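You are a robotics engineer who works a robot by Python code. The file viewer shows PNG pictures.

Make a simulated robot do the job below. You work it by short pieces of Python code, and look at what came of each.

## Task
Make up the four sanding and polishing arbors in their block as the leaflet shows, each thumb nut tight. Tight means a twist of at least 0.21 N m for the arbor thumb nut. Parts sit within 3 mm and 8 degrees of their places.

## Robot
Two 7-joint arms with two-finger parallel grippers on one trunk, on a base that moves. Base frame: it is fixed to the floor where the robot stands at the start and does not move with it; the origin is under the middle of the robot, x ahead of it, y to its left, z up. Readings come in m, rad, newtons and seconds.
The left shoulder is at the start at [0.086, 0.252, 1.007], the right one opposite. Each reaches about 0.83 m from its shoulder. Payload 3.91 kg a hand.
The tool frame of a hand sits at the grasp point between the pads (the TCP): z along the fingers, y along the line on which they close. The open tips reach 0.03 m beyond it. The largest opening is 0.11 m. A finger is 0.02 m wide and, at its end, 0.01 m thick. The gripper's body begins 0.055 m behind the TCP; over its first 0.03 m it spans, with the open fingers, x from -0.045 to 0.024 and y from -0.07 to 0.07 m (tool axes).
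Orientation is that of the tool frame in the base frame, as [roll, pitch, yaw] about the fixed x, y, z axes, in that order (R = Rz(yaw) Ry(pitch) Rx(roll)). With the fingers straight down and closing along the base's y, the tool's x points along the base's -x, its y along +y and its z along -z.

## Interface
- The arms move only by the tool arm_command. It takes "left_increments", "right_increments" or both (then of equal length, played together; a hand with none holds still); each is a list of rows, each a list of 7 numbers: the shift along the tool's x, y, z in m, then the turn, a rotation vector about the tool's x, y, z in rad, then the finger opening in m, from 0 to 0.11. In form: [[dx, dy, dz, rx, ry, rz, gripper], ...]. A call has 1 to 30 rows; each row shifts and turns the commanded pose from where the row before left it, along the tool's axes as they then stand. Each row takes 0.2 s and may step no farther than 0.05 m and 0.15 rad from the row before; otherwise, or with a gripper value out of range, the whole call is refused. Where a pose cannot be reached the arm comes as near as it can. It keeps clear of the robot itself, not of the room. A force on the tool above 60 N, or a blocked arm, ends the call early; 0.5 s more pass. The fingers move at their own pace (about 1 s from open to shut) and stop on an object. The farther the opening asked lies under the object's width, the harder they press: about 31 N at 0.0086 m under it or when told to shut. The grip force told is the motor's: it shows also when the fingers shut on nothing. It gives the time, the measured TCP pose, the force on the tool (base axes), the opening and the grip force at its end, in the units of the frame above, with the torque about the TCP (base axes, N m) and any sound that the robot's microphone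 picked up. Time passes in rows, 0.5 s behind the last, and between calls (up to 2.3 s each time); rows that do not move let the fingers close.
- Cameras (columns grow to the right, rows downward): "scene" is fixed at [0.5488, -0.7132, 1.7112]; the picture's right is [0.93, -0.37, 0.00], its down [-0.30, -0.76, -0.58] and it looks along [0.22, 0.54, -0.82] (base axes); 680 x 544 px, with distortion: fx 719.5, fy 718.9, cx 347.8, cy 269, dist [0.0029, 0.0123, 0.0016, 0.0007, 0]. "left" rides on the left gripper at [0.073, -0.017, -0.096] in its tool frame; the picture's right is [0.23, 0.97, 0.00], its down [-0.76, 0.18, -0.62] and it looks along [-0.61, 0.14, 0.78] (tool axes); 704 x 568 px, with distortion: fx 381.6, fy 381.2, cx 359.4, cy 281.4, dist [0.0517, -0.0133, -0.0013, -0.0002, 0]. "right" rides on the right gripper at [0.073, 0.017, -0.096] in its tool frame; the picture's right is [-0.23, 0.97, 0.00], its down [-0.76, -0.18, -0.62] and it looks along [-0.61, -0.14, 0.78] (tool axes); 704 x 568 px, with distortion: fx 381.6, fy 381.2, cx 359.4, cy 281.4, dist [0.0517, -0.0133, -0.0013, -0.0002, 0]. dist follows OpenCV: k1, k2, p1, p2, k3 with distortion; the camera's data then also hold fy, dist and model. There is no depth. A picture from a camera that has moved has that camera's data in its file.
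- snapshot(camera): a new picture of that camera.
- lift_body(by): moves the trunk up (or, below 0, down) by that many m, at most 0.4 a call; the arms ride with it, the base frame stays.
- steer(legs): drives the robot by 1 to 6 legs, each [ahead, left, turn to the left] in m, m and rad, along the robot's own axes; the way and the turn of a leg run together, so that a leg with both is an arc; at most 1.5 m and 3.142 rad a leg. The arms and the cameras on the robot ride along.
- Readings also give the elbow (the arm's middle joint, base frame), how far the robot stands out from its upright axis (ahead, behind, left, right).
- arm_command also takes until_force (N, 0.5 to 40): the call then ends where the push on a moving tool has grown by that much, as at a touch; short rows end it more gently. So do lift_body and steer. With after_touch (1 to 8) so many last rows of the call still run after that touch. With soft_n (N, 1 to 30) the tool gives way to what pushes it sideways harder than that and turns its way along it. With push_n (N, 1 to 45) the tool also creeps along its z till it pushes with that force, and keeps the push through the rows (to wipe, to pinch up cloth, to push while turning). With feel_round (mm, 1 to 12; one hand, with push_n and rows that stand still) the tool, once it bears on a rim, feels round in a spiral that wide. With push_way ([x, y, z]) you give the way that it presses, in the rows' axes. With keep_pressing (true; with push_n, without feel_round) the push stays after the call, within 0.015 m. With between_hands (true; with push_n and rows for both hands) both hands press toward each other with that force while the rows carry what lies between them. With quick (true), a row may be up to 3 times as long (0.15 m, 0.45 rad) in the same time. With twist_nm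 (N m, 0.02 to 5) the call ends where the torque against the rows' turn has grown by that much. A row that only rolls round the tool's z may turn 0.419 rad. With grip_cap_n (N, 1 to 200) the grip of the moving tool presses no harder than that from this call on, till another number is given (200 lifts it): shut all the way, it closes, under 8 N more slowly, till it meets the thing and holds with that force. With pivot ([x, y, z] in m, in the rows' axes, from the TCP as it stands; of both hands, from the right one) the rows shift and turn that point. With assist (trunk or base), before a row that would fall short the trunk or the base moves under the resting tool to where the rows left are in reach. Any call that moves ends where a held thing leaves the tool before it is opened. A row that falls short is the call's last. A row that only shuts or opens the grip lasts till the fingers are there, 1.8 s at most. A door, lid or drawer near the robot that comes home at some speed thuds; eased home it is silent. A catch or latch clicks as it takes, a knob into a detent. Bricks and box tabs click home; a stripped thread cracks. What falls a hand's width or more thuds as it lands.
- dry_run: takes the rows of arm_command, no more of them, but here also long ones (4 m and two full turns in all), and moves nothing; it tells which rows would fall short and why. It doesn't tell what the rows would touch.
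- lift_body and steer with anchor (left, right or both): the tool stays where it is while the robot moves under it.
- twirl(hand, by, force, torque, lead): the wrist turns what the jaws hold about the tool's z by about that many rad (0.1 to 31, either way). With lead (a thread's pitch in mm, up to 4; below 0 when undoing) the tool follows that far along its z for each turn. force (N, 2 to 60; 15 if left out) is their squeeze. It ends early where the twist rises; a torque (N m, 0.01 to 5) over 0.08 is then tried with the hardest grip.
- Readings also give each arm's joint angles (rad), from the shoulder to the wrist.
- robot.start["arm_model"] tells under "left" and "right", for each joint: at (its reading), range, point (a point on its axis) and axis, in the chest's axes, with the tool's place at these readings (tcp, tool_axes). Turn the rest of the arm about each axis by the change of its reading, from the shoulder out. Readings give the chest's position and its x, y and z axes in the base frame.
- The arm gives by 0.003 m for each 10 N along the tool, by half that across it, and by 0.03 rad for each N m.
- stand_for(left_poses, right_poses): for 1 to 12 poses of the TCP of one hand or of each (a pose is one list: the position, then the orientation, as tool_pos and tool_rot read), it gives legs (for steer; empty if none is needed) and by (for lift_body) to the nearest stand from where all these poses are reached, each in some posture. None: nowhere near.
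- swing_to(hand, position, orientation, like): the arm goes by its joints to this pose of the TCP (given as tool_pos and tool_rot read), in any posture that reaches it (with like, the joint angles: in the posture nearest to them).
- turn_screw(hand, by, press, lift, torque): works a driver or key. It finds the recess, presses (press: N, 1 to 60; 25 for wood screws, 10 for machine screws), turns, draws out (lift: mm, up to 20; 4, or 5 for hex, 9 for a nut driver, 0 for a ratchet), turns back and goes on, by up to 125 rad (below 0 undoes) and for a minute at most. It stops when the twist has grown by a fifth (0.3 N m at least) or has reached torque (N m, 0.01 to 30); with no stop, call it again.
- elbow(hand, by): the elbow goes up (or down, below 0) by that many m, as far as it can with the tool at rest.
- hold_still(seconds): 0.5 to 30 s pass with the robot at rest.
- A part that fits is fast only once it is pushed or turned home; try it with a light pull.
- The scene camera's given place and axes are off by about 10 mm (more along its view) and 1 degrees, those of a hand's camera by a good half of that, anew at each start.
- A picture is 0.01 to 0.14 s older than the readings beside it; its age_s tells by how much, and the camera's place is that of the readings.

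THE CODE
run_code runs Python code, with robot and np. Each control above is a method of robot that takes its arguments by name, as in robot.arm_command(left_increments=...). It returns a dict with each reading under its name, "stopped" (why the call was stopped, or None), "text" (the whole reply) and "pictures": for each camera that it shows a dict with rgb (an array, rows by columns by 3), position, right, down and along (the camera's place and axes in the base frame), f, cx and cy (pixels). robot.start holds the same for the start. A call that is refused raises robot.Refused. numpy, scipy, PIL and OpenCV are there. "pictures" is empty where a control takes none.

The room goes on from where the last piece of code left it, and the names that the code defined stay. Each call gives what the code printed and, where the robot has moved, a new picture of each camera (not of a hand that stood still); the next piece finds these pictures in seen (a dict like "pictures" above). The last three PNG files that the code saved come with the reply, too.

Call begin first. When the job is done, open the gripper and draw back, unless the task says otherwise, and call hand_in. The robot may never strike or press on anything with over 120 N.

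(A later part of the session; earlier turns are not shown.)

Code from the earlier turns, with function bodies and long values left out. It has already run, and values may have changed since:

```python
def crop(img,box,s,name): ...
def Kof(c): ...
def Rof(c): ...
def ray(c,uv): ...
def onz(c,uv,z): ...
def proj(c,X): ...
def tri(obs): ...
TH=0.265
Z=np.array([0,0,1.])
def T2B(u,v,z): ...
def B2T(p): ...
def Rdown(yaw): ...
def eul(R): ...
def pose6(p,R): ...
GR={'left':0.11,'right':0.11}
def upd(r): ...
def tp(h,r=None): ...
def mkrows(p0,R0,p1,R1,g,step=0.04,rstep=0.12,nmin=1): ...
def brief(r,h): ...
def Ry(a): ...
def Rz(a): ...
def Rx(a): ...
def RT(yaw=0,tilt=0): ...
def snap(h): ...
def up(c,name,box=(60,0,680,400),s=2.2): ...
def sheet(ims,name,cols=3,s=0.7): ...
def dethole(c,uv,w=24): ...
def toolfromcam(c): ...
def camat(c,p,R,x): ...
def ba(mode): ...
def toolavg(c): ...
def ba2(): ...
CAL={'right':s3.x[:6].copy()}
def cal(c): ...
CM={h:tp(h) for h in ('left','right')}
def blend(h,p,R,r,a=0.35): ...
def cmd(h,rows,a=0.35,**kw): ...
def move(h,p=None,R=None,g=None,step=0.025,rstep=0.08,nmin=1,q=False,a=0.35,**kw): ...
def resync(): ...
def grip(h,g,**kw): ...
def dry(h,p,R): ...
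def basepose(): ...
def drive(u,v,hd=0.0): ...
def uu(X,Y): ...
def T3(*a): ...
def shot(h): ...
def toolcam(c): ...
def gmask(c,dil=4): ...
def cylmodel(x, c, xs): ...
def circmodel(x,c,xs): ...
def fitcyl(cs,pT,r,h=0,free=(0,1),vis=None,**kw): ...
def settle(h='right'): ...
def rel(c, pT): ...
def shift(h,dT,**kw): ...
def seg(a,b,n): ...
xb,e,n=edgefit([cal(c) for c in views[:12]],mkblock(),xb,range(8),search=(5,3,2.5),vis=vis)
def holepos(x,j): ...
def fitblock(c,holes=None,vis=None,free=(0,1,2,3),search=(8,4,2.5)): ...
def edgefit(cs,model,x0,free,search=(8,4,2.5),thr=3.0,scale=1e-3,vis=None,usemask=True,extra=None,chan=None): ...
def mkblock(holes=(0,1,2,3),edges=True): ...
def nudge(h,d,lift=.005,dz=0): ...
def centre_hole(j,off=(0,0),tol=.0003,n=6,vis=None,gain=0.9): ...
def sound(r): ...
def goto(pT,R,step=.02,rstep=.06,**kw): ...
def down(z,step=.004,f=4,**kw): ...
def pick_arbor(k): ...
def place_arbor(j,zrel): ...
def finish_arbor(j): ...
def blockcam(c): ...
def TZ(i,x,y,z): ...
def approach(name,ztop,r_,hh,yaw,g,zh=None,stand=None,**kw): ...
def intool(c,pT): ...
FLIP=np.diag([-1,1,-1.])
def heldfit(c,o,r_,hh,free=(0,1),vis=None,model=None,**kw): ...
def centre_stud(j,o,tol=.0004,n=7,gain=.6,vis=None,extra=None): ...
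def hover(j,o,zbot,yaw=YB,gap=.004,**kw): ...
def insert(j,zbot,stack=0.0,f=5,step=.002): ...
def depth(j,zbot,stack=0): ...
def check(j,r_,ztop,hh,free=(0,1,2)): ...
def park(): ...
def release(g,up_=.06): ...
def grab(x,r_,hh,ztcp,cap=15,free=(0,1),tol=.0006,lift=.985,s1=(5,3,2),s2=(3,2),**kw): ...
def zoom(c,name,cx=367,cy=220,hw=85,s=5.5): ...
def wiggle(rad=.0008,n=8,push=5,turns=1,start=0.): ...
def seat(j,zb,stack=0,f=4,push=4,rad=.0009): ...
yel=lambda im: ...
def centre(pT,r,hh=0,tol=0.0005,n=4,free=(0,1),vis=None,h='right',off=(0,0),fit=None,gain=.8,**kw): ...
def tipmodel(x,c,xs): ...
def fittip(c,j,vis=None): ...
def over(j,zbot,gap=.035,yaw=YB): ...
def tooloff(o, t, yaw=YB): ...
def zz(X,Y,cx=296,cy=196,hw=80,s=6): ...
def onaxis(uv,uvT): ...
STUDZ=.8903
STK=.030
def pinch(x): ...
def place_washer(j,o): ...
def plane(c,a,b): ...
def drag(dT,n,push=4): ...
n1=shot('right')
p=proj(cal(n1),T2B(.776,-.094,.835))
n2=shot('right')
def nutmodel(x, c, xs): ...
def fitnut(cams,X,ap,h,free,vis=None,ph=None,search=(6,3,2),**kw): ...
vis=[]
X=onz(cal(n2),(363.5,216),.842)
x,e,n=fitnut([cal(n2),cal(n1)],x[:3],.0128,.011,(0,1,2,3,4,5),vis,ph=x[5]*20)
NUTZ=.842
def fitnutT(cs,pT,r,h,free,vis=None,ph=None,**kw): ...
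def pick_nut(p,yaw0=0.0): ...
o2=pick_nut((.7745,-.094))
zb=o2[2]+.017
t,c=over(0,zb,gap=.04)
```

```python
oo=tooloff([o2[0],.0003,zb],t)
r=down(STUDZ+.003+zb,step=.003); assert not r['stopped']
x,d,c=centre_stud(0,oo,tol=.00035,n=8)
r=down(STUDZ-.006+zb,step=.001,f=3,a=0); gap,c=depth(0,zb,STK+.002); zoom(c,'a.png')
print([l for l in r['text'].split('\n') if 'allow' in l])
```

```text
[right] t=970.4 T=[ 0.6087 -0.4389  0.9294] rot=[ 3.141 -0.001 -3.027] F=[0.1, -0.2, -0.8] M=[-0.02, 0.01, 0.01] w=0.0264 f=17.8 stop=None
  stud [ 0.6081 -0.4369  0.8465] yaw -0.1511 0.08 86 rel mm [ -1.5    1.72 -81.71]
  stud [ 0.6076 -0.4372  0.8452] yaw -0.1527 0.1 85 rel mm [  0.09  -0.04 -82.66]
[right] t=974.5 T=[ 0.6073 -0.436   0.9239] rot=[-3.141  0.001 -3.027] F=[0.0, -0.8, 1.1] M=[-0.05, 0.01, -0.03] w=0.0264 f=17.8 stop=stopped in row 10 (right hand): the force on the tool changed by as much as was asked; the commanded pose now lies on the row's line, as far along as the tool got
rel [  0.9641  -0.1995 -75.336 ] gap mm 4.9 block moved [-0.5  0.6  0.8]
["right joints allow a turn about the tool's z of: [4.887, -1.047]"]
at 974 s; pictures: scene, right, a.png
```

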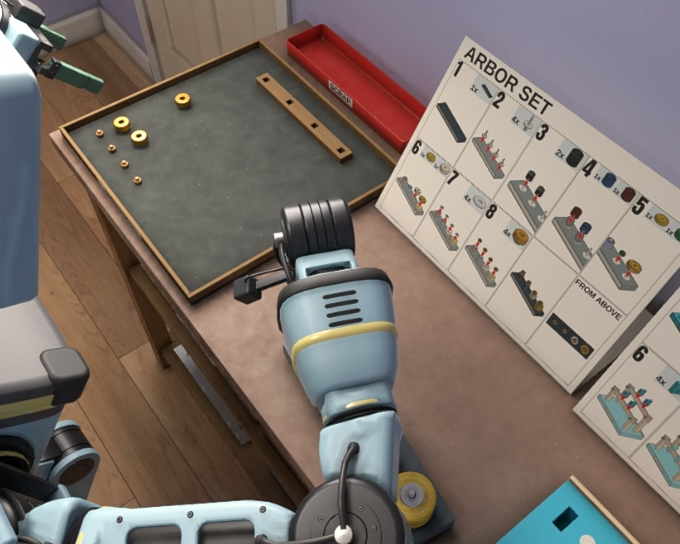

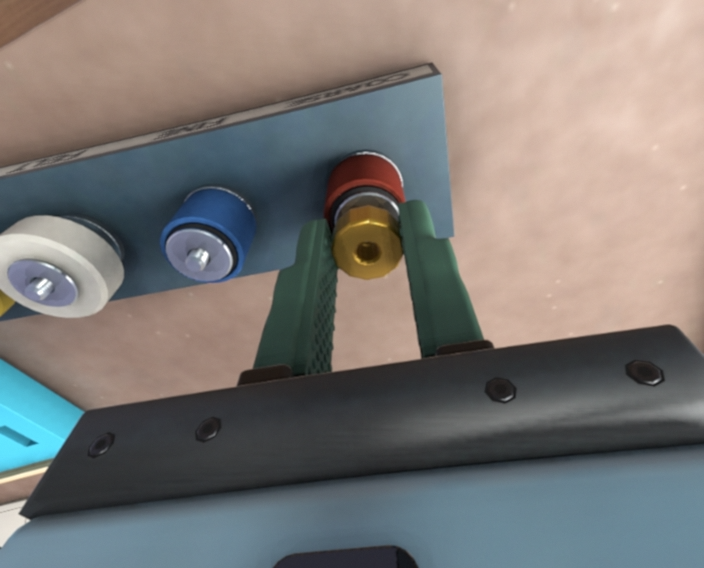

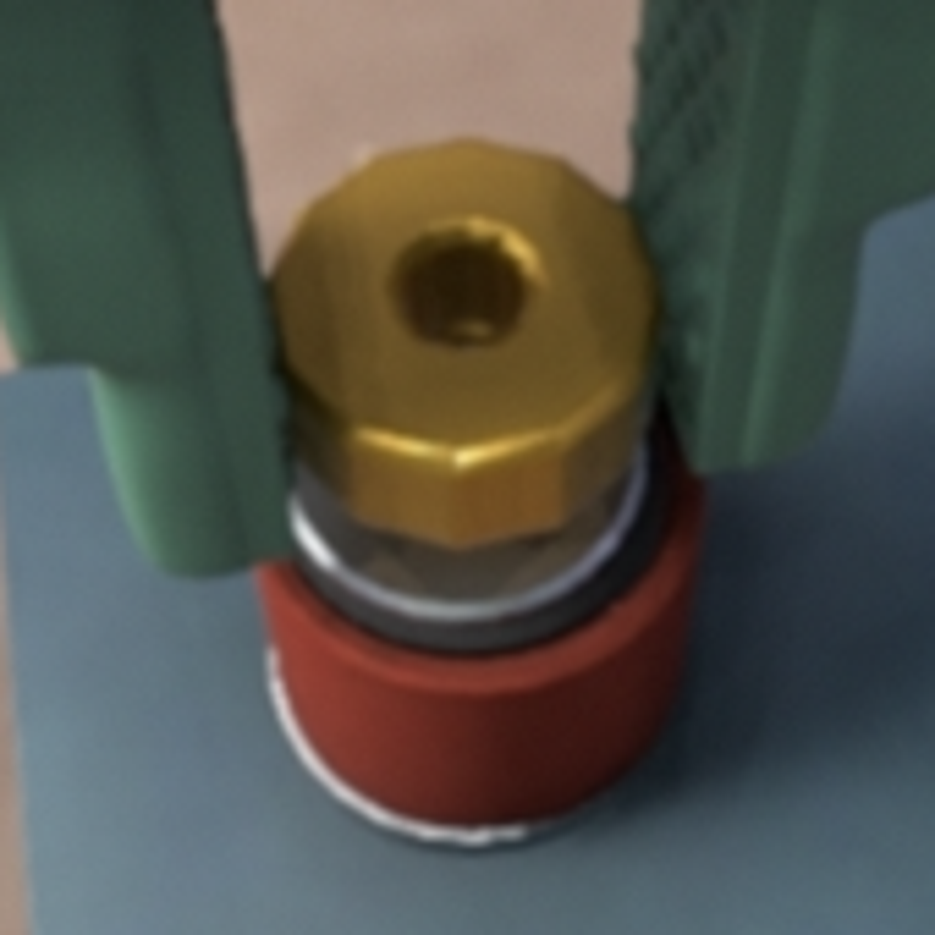

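```python
z0=toolavg(c)[0][2]
r=cmd('right',[[0,0,0,0,0,0,0.0]]*3+[[0,0,0,0,0,0.25,0.0]]*18,push_n=4,twist_nm=0.15); brief(r,'right'); sound(r)
c=shot('right'); print('sank mm',(z0-toolavg(c)[0][2])*1000); zoom(c,'a.png'); print(r['text'])
```

```text
[right] t=979.3 T=[ 0.6078 -0.4359  0.9221] rot=[-3.135 -0.003 -1.249] F=[3.8, -1.0, 3.6] M=[0.05, -0.2, 0.01] w=0.0264 f=18.1 stop=None
sank mm 1.4238659002872023
time_s: 979.3
left_tool_pos: [0.4897, 0.1939, 1.0681]
left_tool_rot: [-3.137, 0.704, -2.856]
left_wrist_force: [-0.1, -0.1, -0.5]
left_torque: [0.0, -0.01, 0.01]
left_grip_width: 0.1101
left_finger_force: 0.1
left_joint angles: [2.672, 1.262, -1.25, 2.372, -1.534, 1.696, -2.033]
left_elbow: [0.2042, 0.3809, 1.076]
right_tool_pos: [0.7007, -0.2615, 0.9221]
right_tool_rot: [-3.135, -0.003, -1.249]
right_wrist_force: [3.8, -1.0, 3.6]
right_torque: [0.05, -0.2, 0.01]
right_grip_width: 0.0264
right_finger_force: 18.1
right_joint angles: [2.51, 0.75, -1.662, 1.881, -1.316, 1.621, 2.653]
right_elbow: [0.6167, -0.5574, 1.0891]
right joints allow a turn about the tool's z of: [0.349, -5.585]
trunk travel left (down, up): [-0.267, 0.247]
robot x, y, heading: [0.1707, -0.2119, 0.277]
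stands out: [0.553, 0.32, 0.629, 0.524]
chest position: [0.2384, -0.1926, 1.019]
chest axes: [[0.7851, 0.2226, -0.5781], [-0.2727, 0.9621, 0.0001], [0.5562, 0.1576, 0.816]]
at 979 s; pictures: scene, right, a.png
```

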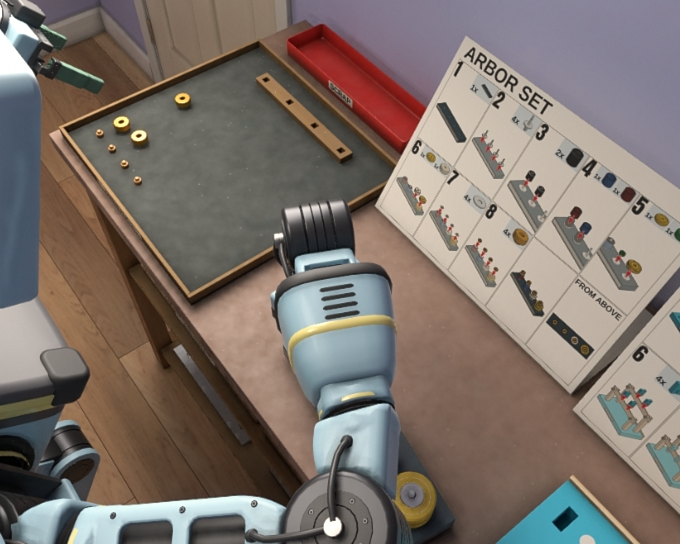

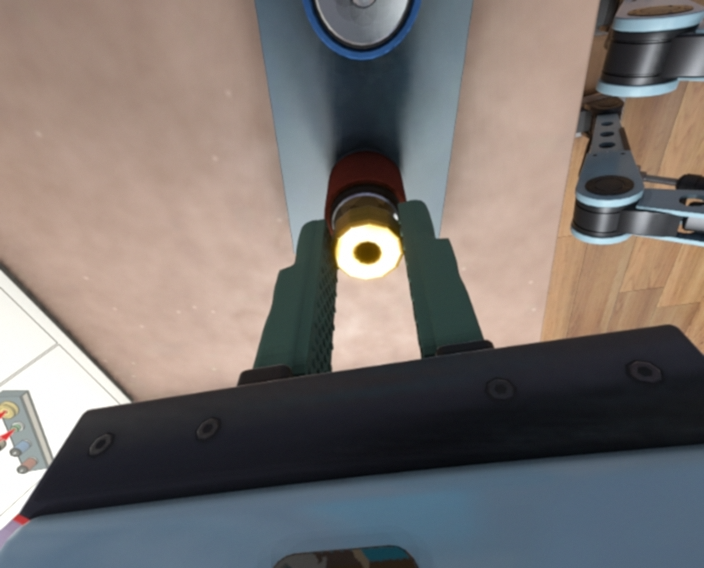

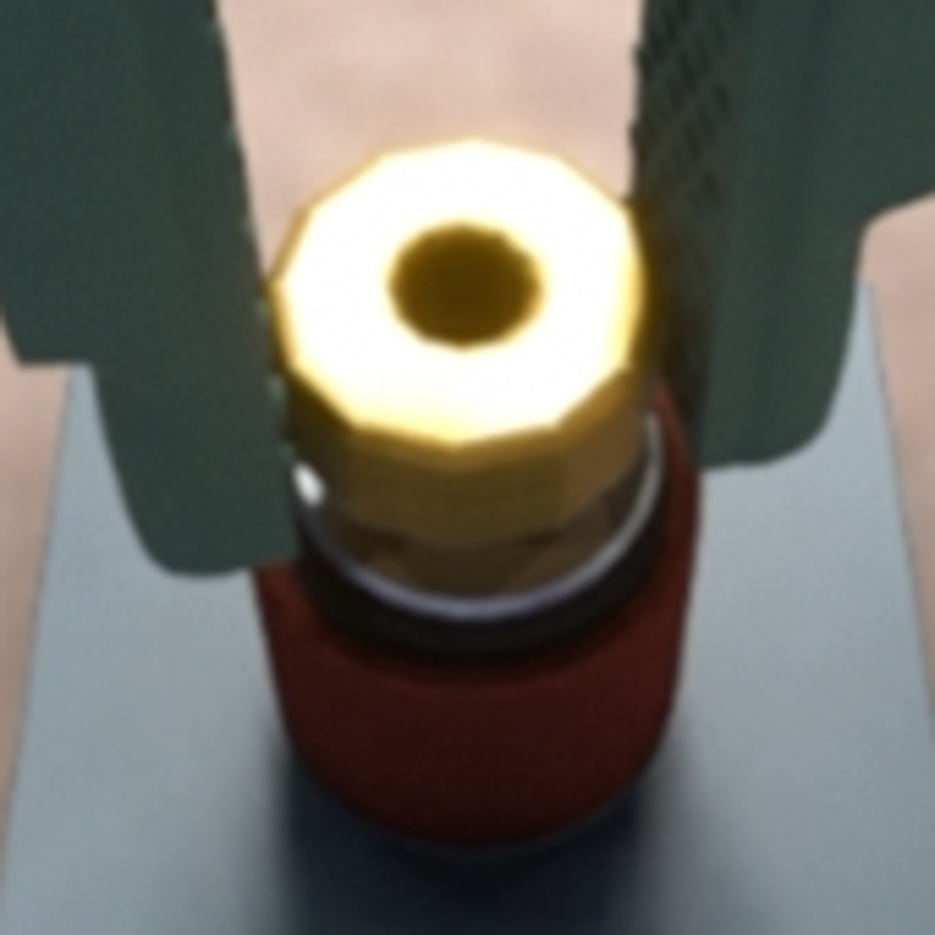

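```python
def yawof(R): return np.arctan2(-R[1,0],-R[0,0])-TH
def back(ang,g=.036):
    n=int(np.ceil(ang/.35)); r=cmd('right',[[0,0,0,0,0,-ang/n,g]]*n,a=1); return r
def nutpose(j,zguess,vis=None,c=None):
    c=c or shot('right'); x,e,m=fitblock(c,[]); hp=holepos(x,j)
    y,e,n=fitnutT([c],hp+[0,0,zguess],.013,.0105,(0,1,2),vis,search=(6,3,2))
    print('nut rel. hole mm',np.round((y[:3]-hp)*1000,1),'flats',round((y[5]-TH)%(np.pi/6),3),e,n,'| rel. tool',np.round(rel(c,y)*1000,1),'block',np.round(B2T(x[:3]-xb[:3])*1000,1),round(x[3]*10,4)); return y,hp,c
r=shift('right',(0,0,.001),a=0,q=True)
r=grip('right',.036); sound(r)
r=back(4.712); brief(r,'right'); sound(r)
vis=[]; y,hp,c=nutpose(0,.056,vis); sheet(vis,'b.png',cols=1,s=1); zoom(c,'a.png')
```

```text
[right] t=980.3 T=[ 0.6065 -0.4354  0.9226] rot=[ 3.139  0.005 -1.249] F=[-0.9, -1.1, -0.4] M=[-0.01, 0.02, -0.05] w=0.0353 f=0.0 stop=None
[right] t=983.6 T=[ 0.6066 -0.4368  0.9205] rot=[ 3.139  0.    -2.813] F=[0.0, -0.7, -0.3] M=[0.0, 0.04, 0.0] w=0.0353 f=0.1 stop=None
nut rel. hole mm [-1.9  0.1 58. ] flats 0.064 0.2 63 | rel. tool [ -0.3   0.2 -15.8] block [ 0.7  0.1 -0.4] -0.1474
at 984 s; pictures: scene, right, b.png, a.png
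```

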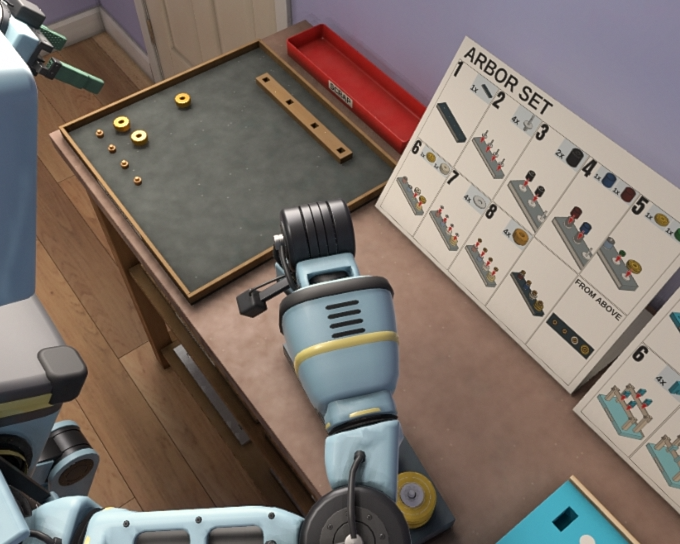

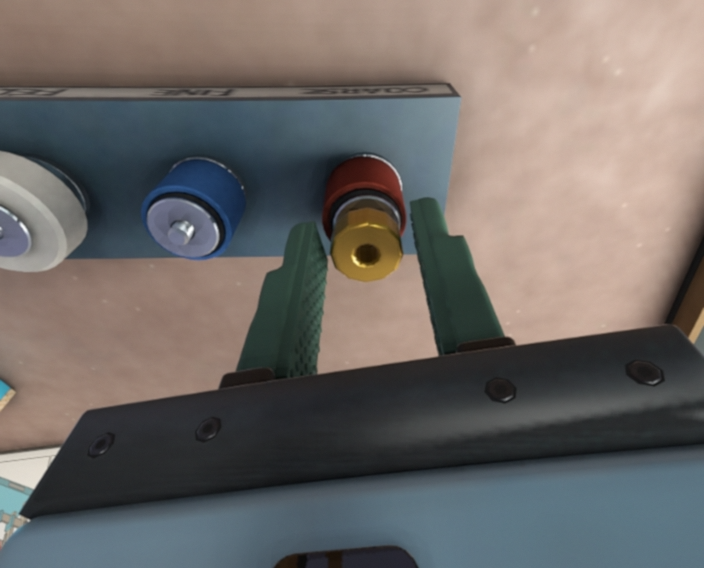

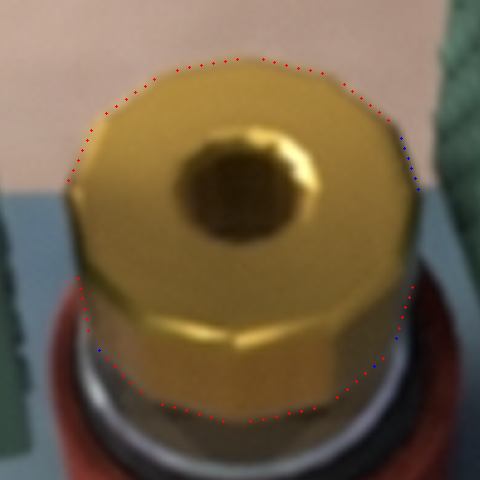

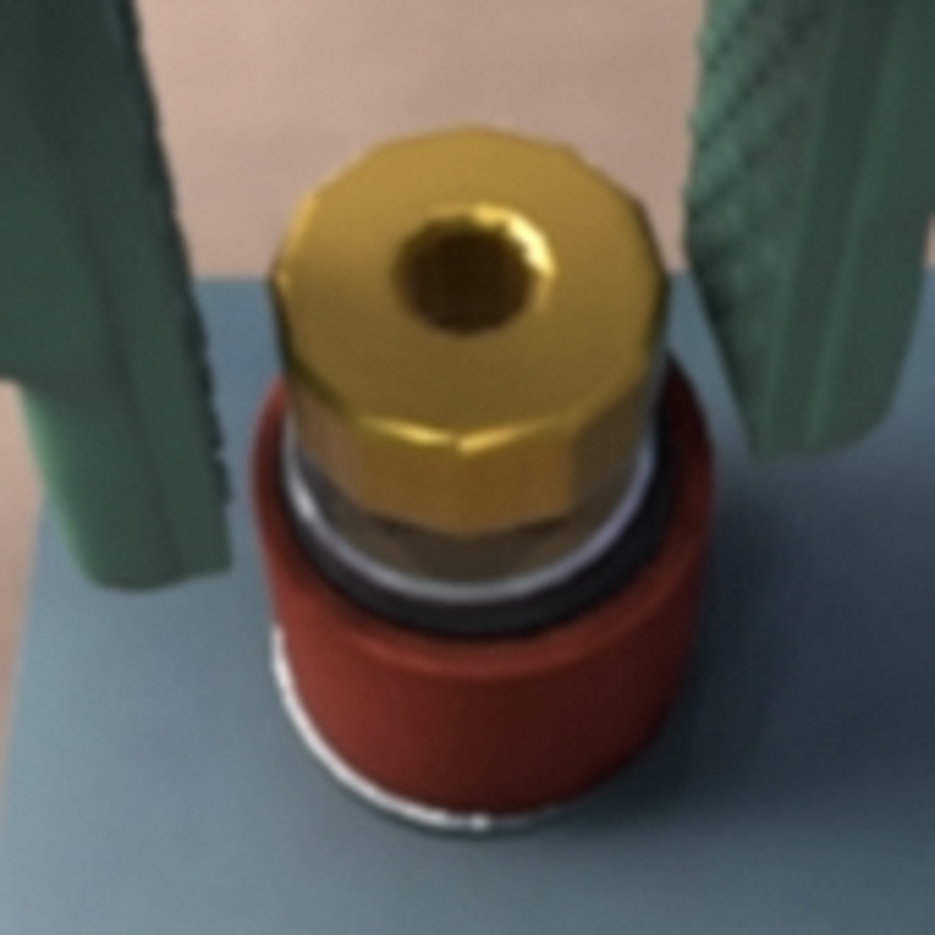

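```python
r=shift('right',(.0003,0,.0012),a=0)
c0=shot('right'); print(nutpose(0,.056,c=c0)[0])
def twirl(by,**kw):
    r=upd(robot.twirl(hand='right',by=by,**kw)); CM['right']=tp('right'); GR['right']=float(r['right_grip_width']); brief(r,'right'); sound(r); return r
r=twirl(12.0,force=15,torque=0.25,lead=1.25)
c=shot('right'); zoom(c,'a.png'); print(yawof(tp('right')[1]))
```

```text
[right] t=984.1 T=[ 0.6071 -0.4376  0.922 ] rot=[ 3.138  0.001 -2.815] F=[0.4, 0.3, 0.2] M=[0.03, -0.02, 0.01] w=0.0353 f=0.0 stop=None
nut rel. hole mm [-2.   0.  58.2] flats 0.063 0.19 60 | rel. tool [ -0.7   0.6 -16.8] block [-1.1  0.6 -0.6] -0.1528
[ 0.6056 -0.4366  0.9049  0.013   0.0105  0.3281]
[right] t=1022.1 T=[ 0.6082 -0.4365  0.9206] rot=[-3.138 -0.002  0.893] F=[-0.3, -1.0, -0.5] M=[0.02, -0.01, 0.02] w=0.0418 f=0.0 stop=None
  >> ['fingers rolled: 12.008', 'strokes: 5']
-2.5135926535897934
at 1022 s; pictures: scene, right, a.png
```

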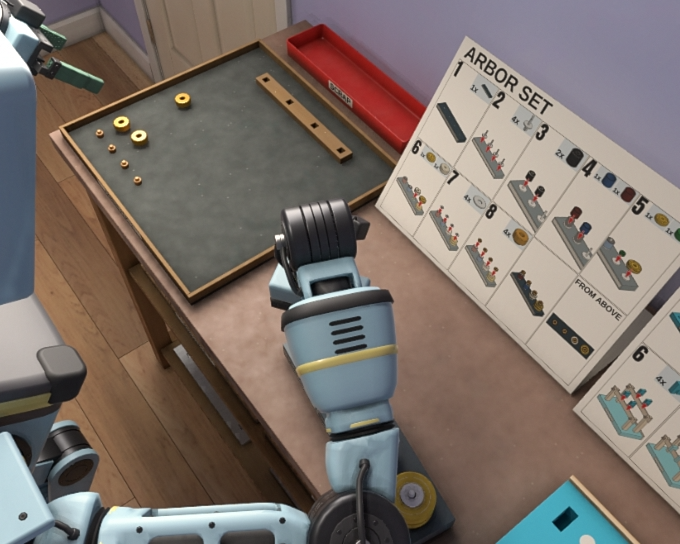

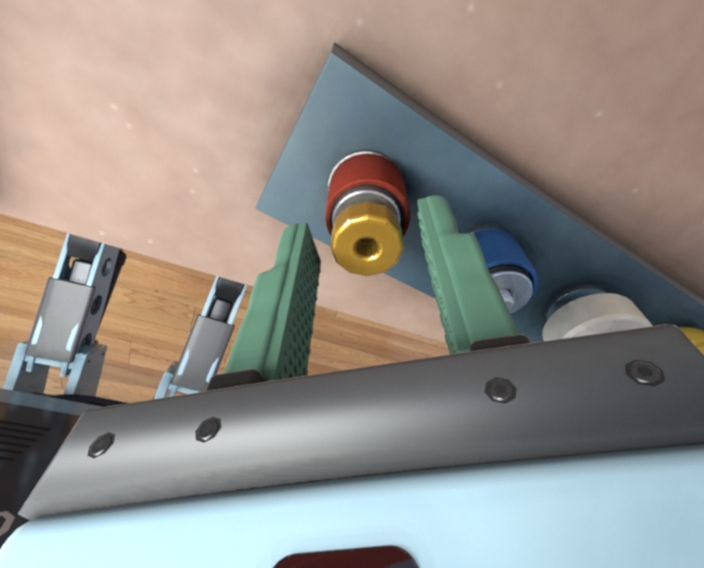

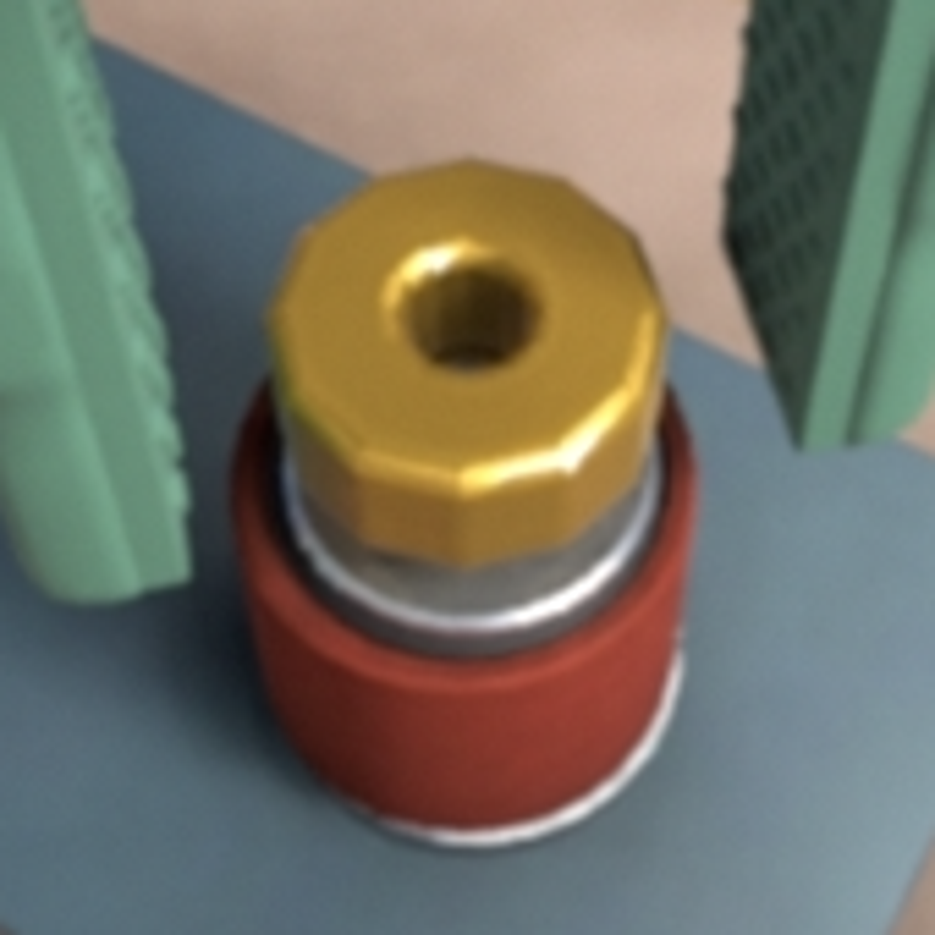

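```python
r=back(2.57,g=.042); vis=[]; y,hp,c=nutpose(0,.055,vis)
sheet([cc_['rgb'][150:320,282:452][::-1,::-1] for cc_ in (c0,c)],'a.png',cols=2,s=4.3)
```

```text
nut rel. hole mm [-1.9  0.3 55.7] flats 0.147 0.26 65 | rel. tool [ -2.8   0.2 -17.9] block [0.6 0.6 0.5] -0.1401
at 1024 s; pictures: scene, right, a.png
```

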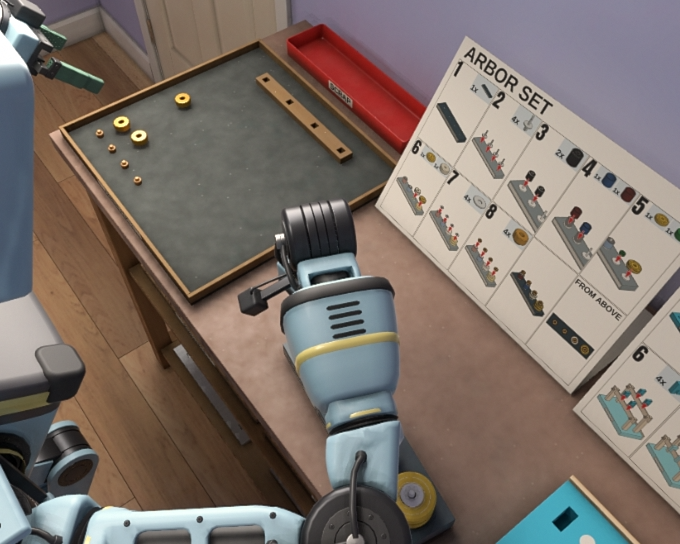

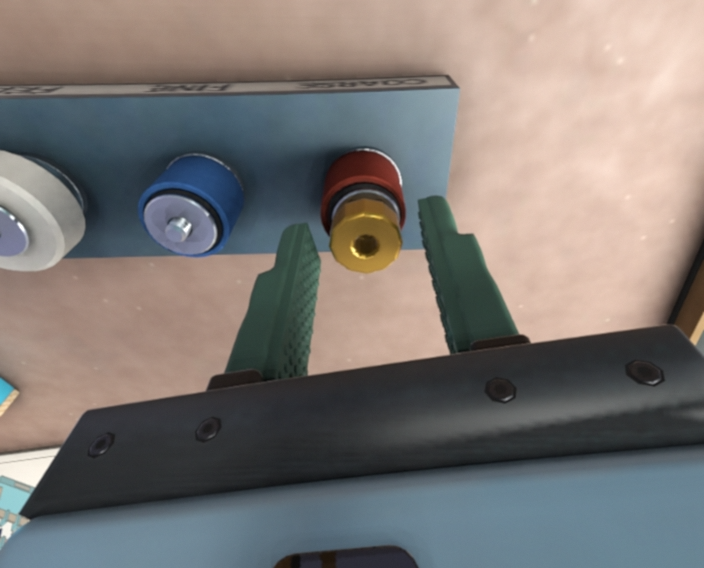

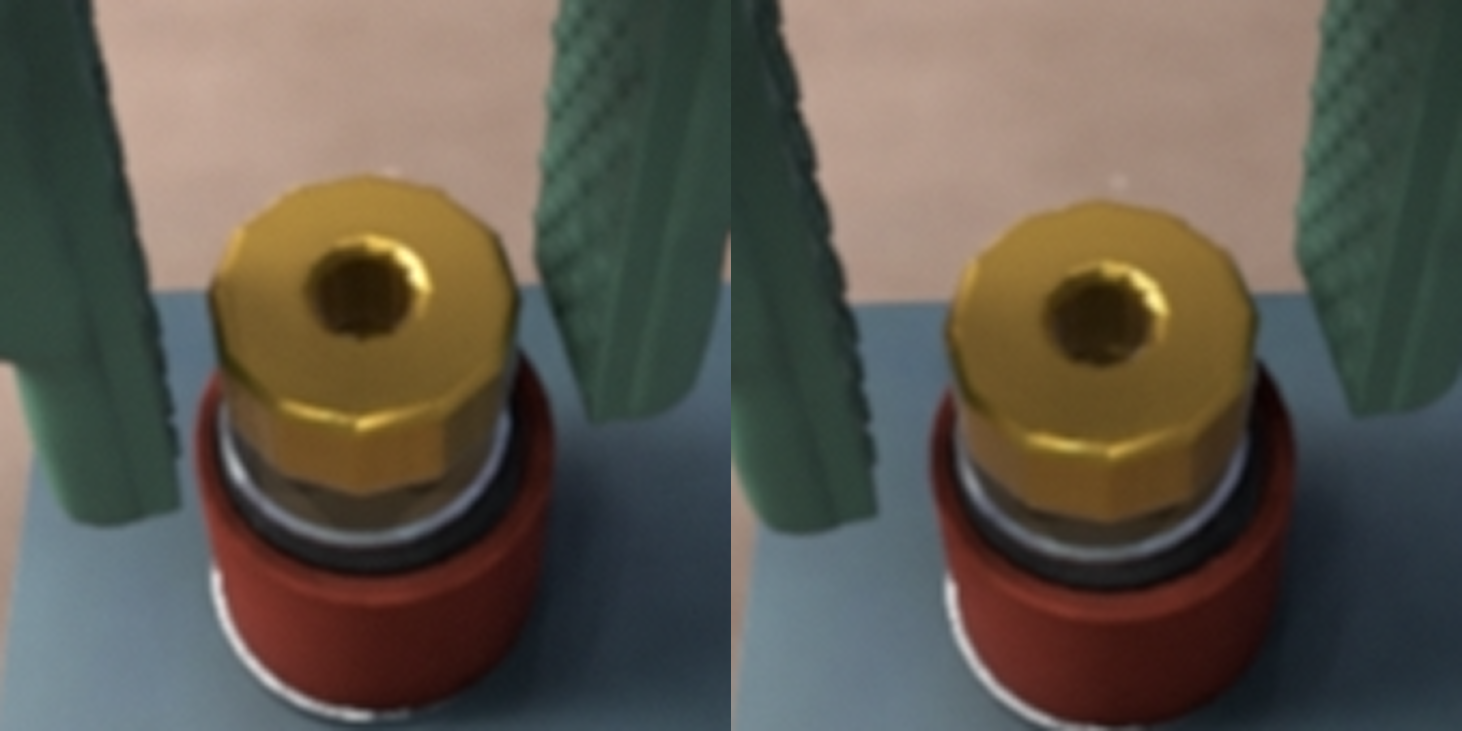

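```python
r=shift('right',(-.0008,0,0),a=0)
r=twirl(22.0,force=15,torque=0.28,lead=1.25); print(r['text'])
c=shot('right'); zoom(c,'a.png'); print(yawof(tp('right')[1]))
```

```text
[right] t=1024.8 T=[ 0.6081 -0.4356  0.9214] rot=[ 3.14   0.004 -2.824] F=[0.7, 0.1, -0.4] M=[0.02, -0.02, 0.01] w=0.0418 f=0.0 stop=None
[right] t=1062.0 T=[ 0.6081 -0.4356  0.92  ] rot=[ 3.141 -0.008 -0.794] F=[-0.1, -0.2, -0.7] M=[0.0, 0.02, 0.01] w=0.0423 f=0.1 stop=the twist at the wrist rose to the torque asked for
  >> ['fingers rolled: 10.402', 'strokes: 5', 'stopped: the twist at the wrist rose to the torque asked for']
time_s: 1062.0
left_tool_pos: [0.4895, 0.194, 1.0681]
left_tool_rot: [-3.137, 0.704, -2.856]
left_wrist_force: [-0.5, 0.1, -0.6]
left_mean force: [0.1, 0.04, -0.03]
left_torque: [0.03, 0.02, 0.0]
left_grip_width: 0.1101
left_finger_force: 0.0
left_joint angles: [2.655, 1.272, -1.264, 2.386, -1.552, 1.681, -2.03]
left_elbow: [0.2024, 0.382, 1.0797]
right_tool_pos: [0.701, -0.2611, 0.92]
right_tool_rot: [3.141, -0.008, -0.794]
right_wrist_force: [-0.1, -0.2, -0.7]
right_mean force: [0.01, -0.07, 0.19]
right_torque: [0.0, 0.02, 0.01]
right_grip_width: 0.0423
right_finger_force: 0.1
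right_joint angles: [2.075, 0.696, -1.145, 1.881, -1.545, 1.943, 2.243]
right_elbow: [0.6363, -0.541, 0.9989]
trunk travel left (down, up): [-0.275, 0.239]
robot x, y, heading: [0.1707, -0.2119, 0.277]
stands out: [0.557, 0.319, 0.63, 0.519]
chest position: [0.2362, -0.1909, 1.0268]
chest axes: [[0.7892, 0.2237, -0.572], [-0.2727, 0.9621, 0.0], [0.5503, 0.156, 0.8203]]
fingers rolled: 10.402
strokes: 5
stopped: the twist at the wrist rose to the torque asked for
2.082592653589793
at 1062 s; pictures: scene, right, a.png
```

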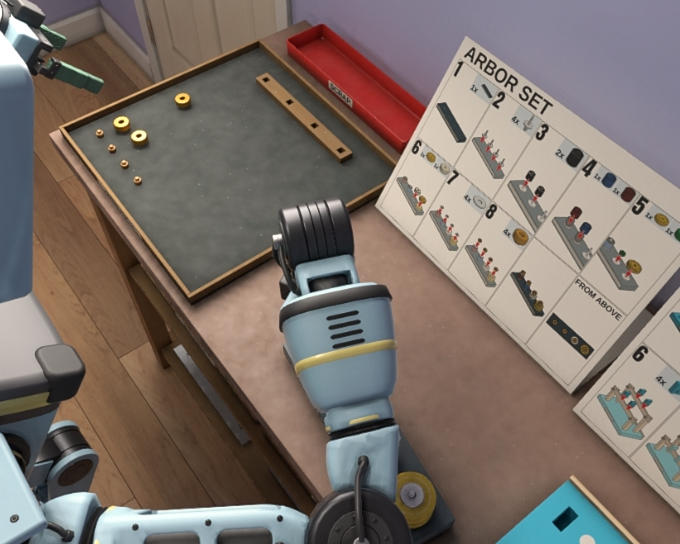

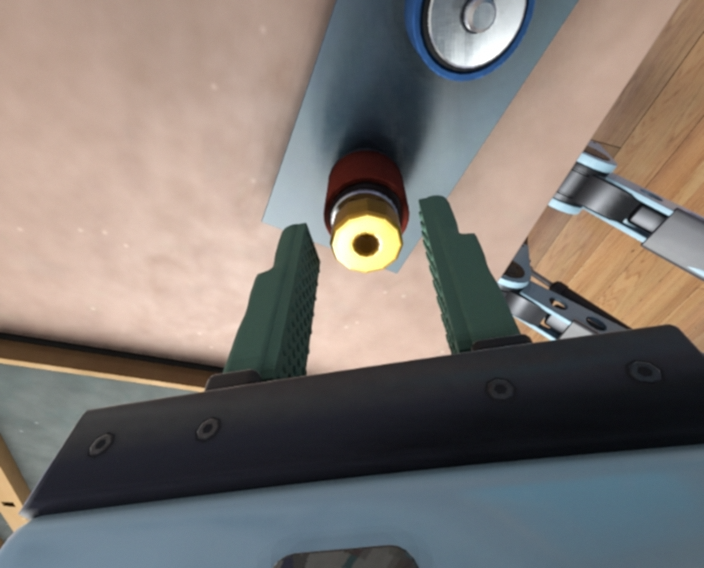

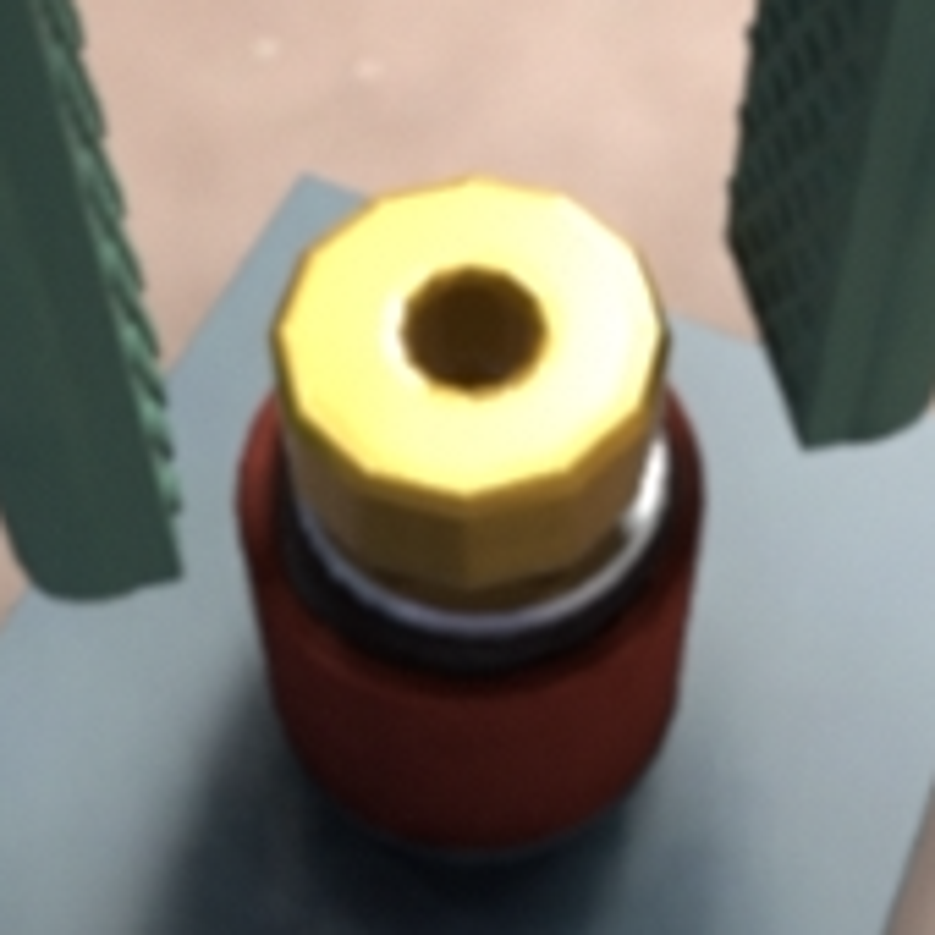

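```python
def tq(n=4):
    v=[];F=[]
    for i in range(n):
        r=upd(robot.hold_still(seconds=.5)); v.append(r['right_torque']); F.append(r['right_mean force'])
    return np.mean(v,0),np.mean(F,0),r
def torque_test(target=.27,step=.012,nmax=30,cap=40):
    m0,f0,r=tq(4)
    r=cmd('right',[[0,0,0,0,0,0,0.0]],a=0,grip_cap_n=cap); print('grip',r['right_grip_width'],r['right_finger_force'])
    y0=yawof(tp('right')[1]); log=[]
    for k in range(nmax):
        r=cmd('right',[[0,0,0,0,0,step,0.0]],a=0); sound(r); m=r['right_torque'][2]
        if m>target-.08: m=(m+3*tq(3)[0][2])/4
        a=((y0-yawof(tp('right')[1])+np.pi)%(2*np.pi)-np.pi); log.append((round(a,3),round(float(m),3)))
        if m>target: break
    m,f,r=tq(5); print('zero',m0,'log',log,'\nheld torque',m,'force',f)
    r=cmd('right',[[0,0,0,0,0,-.01,0.0]],a=0); r=grip('right',.042); sound(r)
    return m[2]
torque_test()
```

```text
grip 0.0262 31.0
zero [-0.0075  0.0075  0.01  ] log [(np.float64(0.01), 0.09), (np.float64(0.022), 0.18), (np.float64(0.032), 0.13), (np.float64(0.046), 0.133), (np.float64(0.058), 0.19), (np.float64(0.072), 0.17), (np.float64(0.083), 0.163), (np.float64(0.089), 0.19), (np.float64(0.106), 0.145), (np.float64(0.117), 0.13), (np.float64(0.135), 0.165), (np.float64(0.135), 0.19), (np.float64(0.152), 0.158), (np.float64(0.163), 0.19), (np.float64(0.18), 0.155), (np.float64(0.185), 0.19), (np.float64(0.202), 0.165), (np.float64(0.211), 0.16), (np.float64(0.228), 0.163), (np.float64(0.237), 0.15), (np.float64(0.25), 0.163), (np.float64(0.264), 0.145), (np.float64(0.267), 0.15), (np.float64(0.282), 0.19), (np.float64(0.295), 0.17), (np.float64(0.309), 0.177), (np.float64(0.326), 0.168), (np.float64(0.332), 0.17), (np.float64(0.343), 0.17), (np.float64(0.358), 0.17)] 
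held torque [-0.016 -0.004  0.116] force [-0.166 -0.766  2.562]
[right] t=1100.4 T=[ 0.607  -0.4356  0.9202] rot=[ 3.141 -0.005 -1.144] F=[-0.1, -0.7, 0.1] M=[-0.02, 0.04, -0.02] w=0.0421 f=0.1 stop=None
at 1100 s; pictures: scene, right
```

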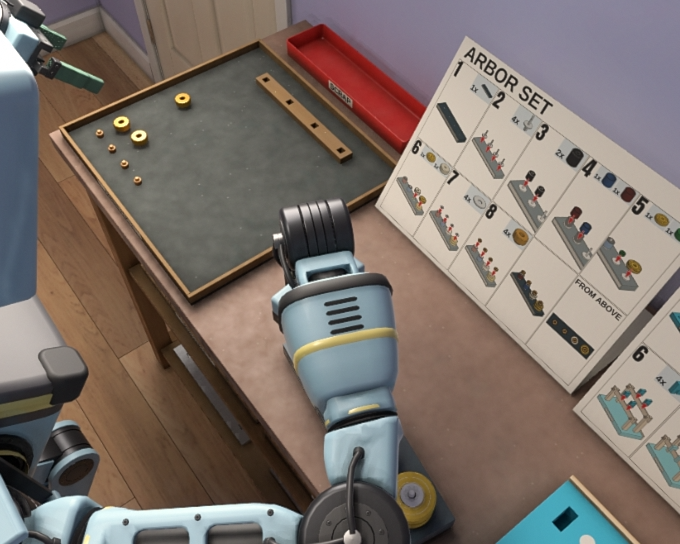

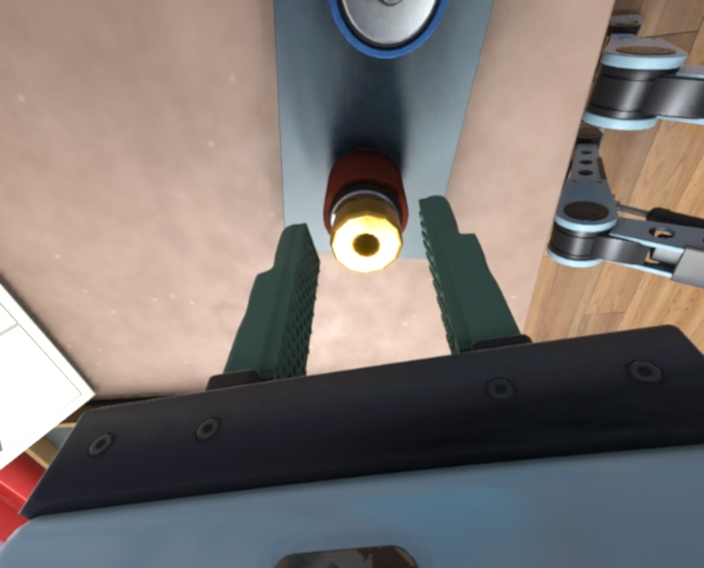

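```python
r=back(4.189,g=.042); vis=[]; y,hp,c=nutpose(0,.053,vis); zoom(c,'a.png'); print(yawof(tp('right')[1]))
def turn(tw,step=.04,n=30,**kw):
    y0=yawof(tp('right')[1]); r=cmd('right',[[0,0,0,0,0,step,0.0]]*n,twist_nm=tw,**kw); sound(r)
    a=((y0-yawof(tp('right')[1])+np.pi)%(2*np.pi)-np.pi); print('limit',tw,'turned',round(a,3),'M',r['right_torque'],'F',r['right_wrist_force'],'w',r['right_grip_width'],'z',r['right_tool_pos'][2]); return a,r
r=grip('right',0.0,grip_cap_n=40); print(tq(3)[:2])
a,r=turn(.25); print(tq(3)[:2])
```

```text
nut rel. hole mm [-1.4  0.7 53.2] flats 0.201 0.36 67 | rel. tool [ -0.2   0.3 -19.9] block [ 0.3  0.8 -0.1] -0.1501
-0.3655926535897933
[right] t=1103.8 T=[ 0.607  -0.4352  0.9208] rot=[-3.135  0.009  3.047] F=[-0.1, 0.2, 0.1] M=[0.01, -0.05, 0.0] w=0.0265 f=31.1 stop=None
(array([ 0.0367, -0.0267,  0.0167]), array([0.3467, 0.79  , 0.8433]))
  >> ['stopped in row 3 (right hand): the torque grew by the amount asked; the commanded pose is now the measured one']
limit 0.25 turned 0.054 M [0.03, -0.02, 0.18] F [-0.5, 0.0, -0.1] w 0.0265 z 0.9208
(array([ 0.0233, -0.01  ,  0.1367]), array([ 0.2367, -0.0933,  0.35  ]))
at 1108 s; pictures: scene, right, a.png
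```

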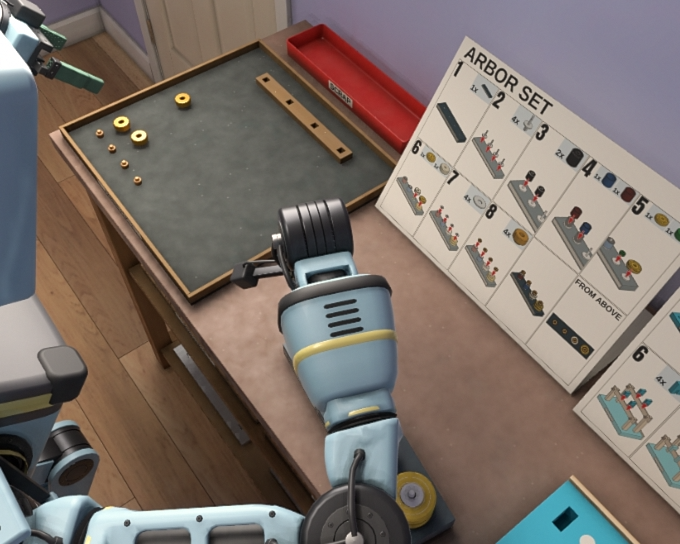

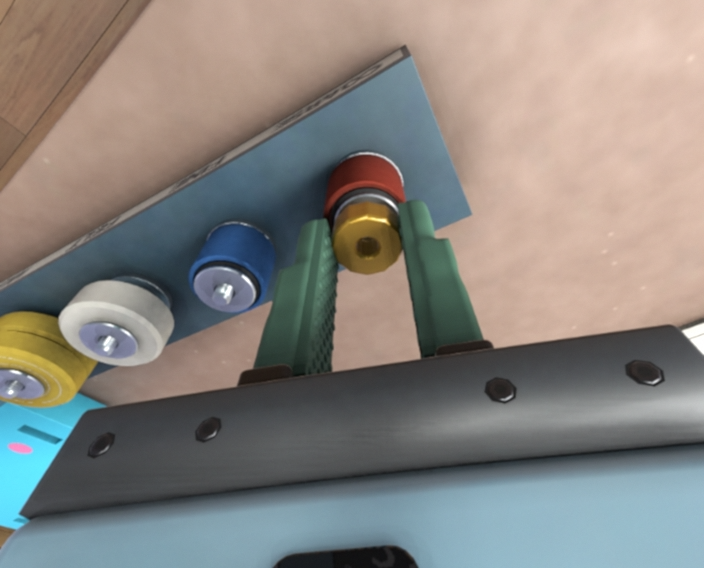

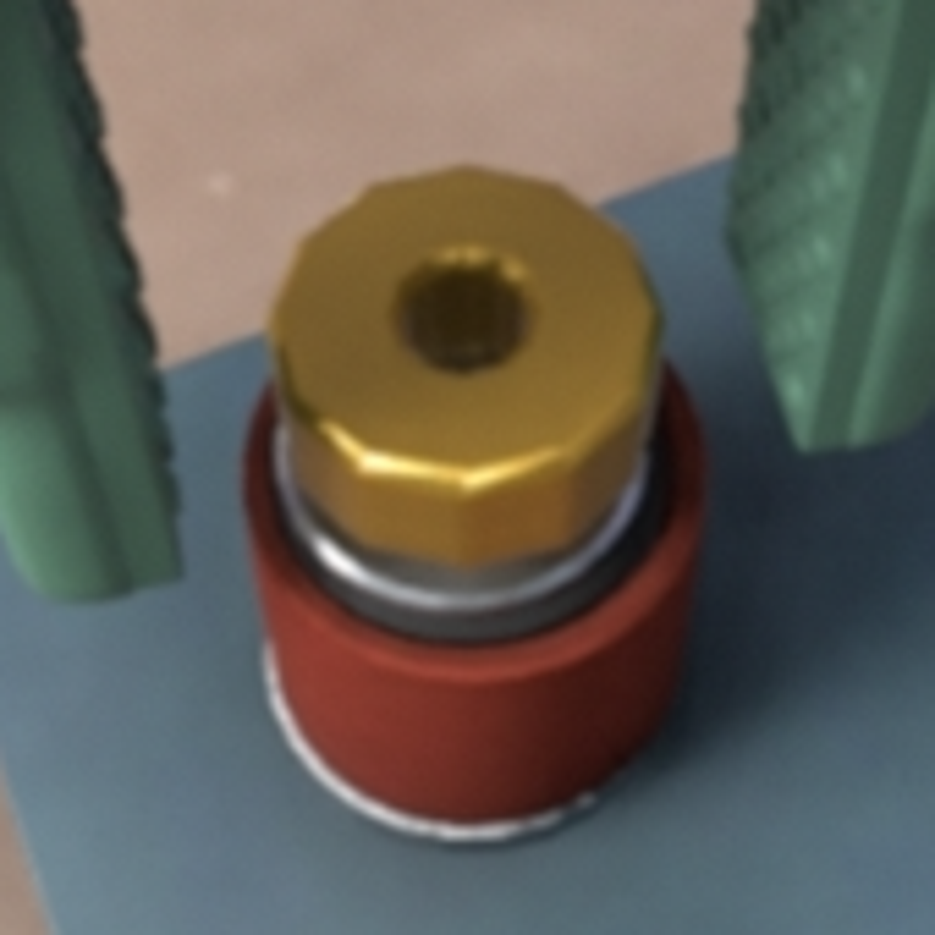

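```python
r=cmd('right',[[0,0,0,0,0,-.015,0.0]],a=0); print(tq(3)[:2])
a,r=turn(.30,step=.012,n=25); print(tq(2)[:2])
```

```text
(array([ 0.0033, -0.02  ,  0.0467]), array([ 0.0367, -0.22  ,  0.2733]))
  >> ['stopped in row 13 (right hand): the torque grew by the amount asked; the commanded pose is now the measured one']
limit 0.3 turned 0.124 M [0.02, -0.03, 0.27] F [-0.2, -0.4, 0.3] w 0.0265 z 0.9208
(array([0.   , 0.005, 0.165]), array([ 0.31 , -0.105,  0.165]))
at 1115 s; pictures: scene, right
```

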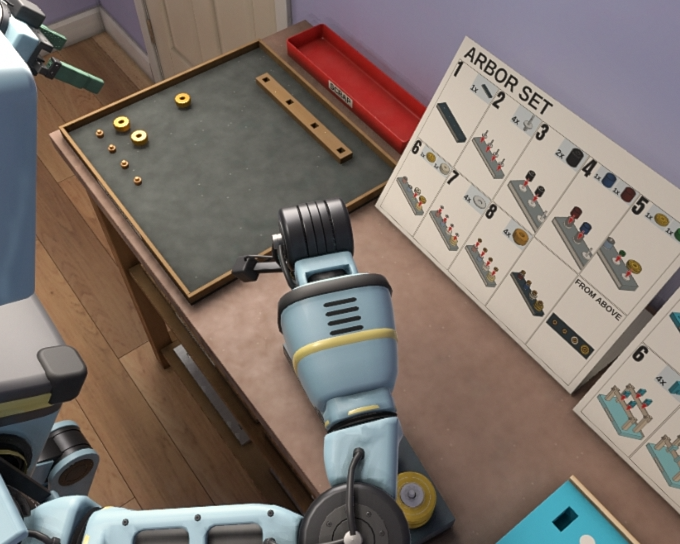

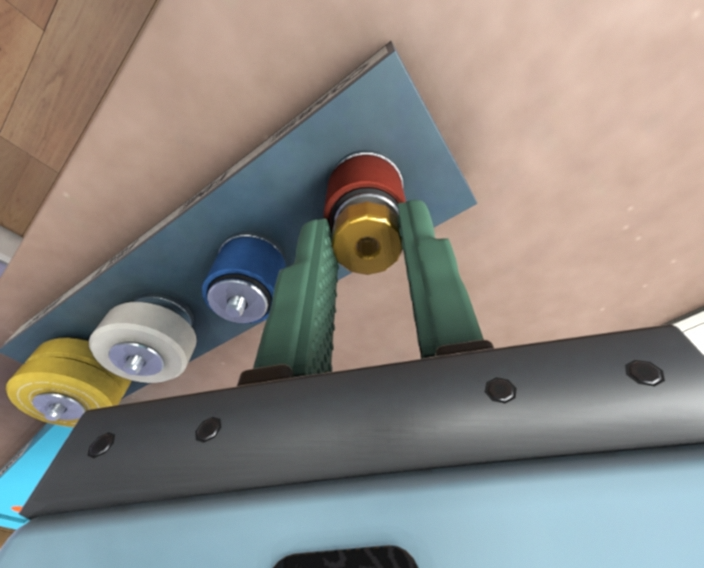

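```python
for s in (1,3,6,10):
    robot.hold_still(seconds=s); m,f,r=tq(4); print(r['time_s'],m,yawof(tp('right')[1]))
```

```text
1118.4 [0.0125 0.     0.1275] -0.5325926535897931
1123.5 [0.005  0.0075 0.1   ] -0.5325926535897931
1131.5 [0.015  0.0125 0.12  ] -0.5325926535897931
1143.6 [ 0.01  -0.015  0.1  ] -0.5325926535897931
at 1144 s; pictures: scene
```

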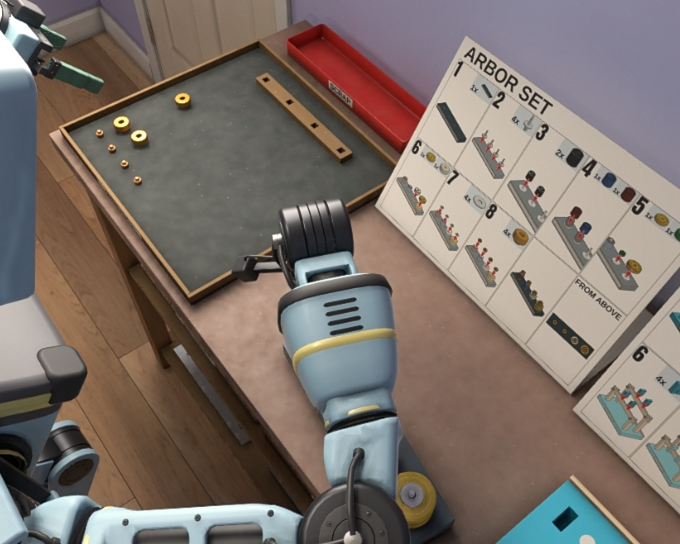

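```python
r=cmd('right',[[0,0,0,0,0,-.01,0.0]],a=0)
print(brief(r) if callable(globals().get('brief')) else r['text'])
import inspect
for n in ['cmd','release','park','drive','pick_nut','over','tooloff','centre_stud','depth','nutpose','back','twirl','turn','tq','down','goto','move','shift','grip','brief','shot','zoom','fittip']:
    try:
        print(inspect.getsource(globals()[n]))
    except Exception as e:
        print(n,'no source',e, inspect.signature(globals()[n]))
```

```text
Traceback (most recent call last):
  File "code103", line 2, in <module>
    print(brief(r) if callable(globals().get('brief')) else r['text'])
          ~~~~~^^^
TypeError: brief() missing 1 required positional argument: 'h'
at 1144 s; pictures: scene
```

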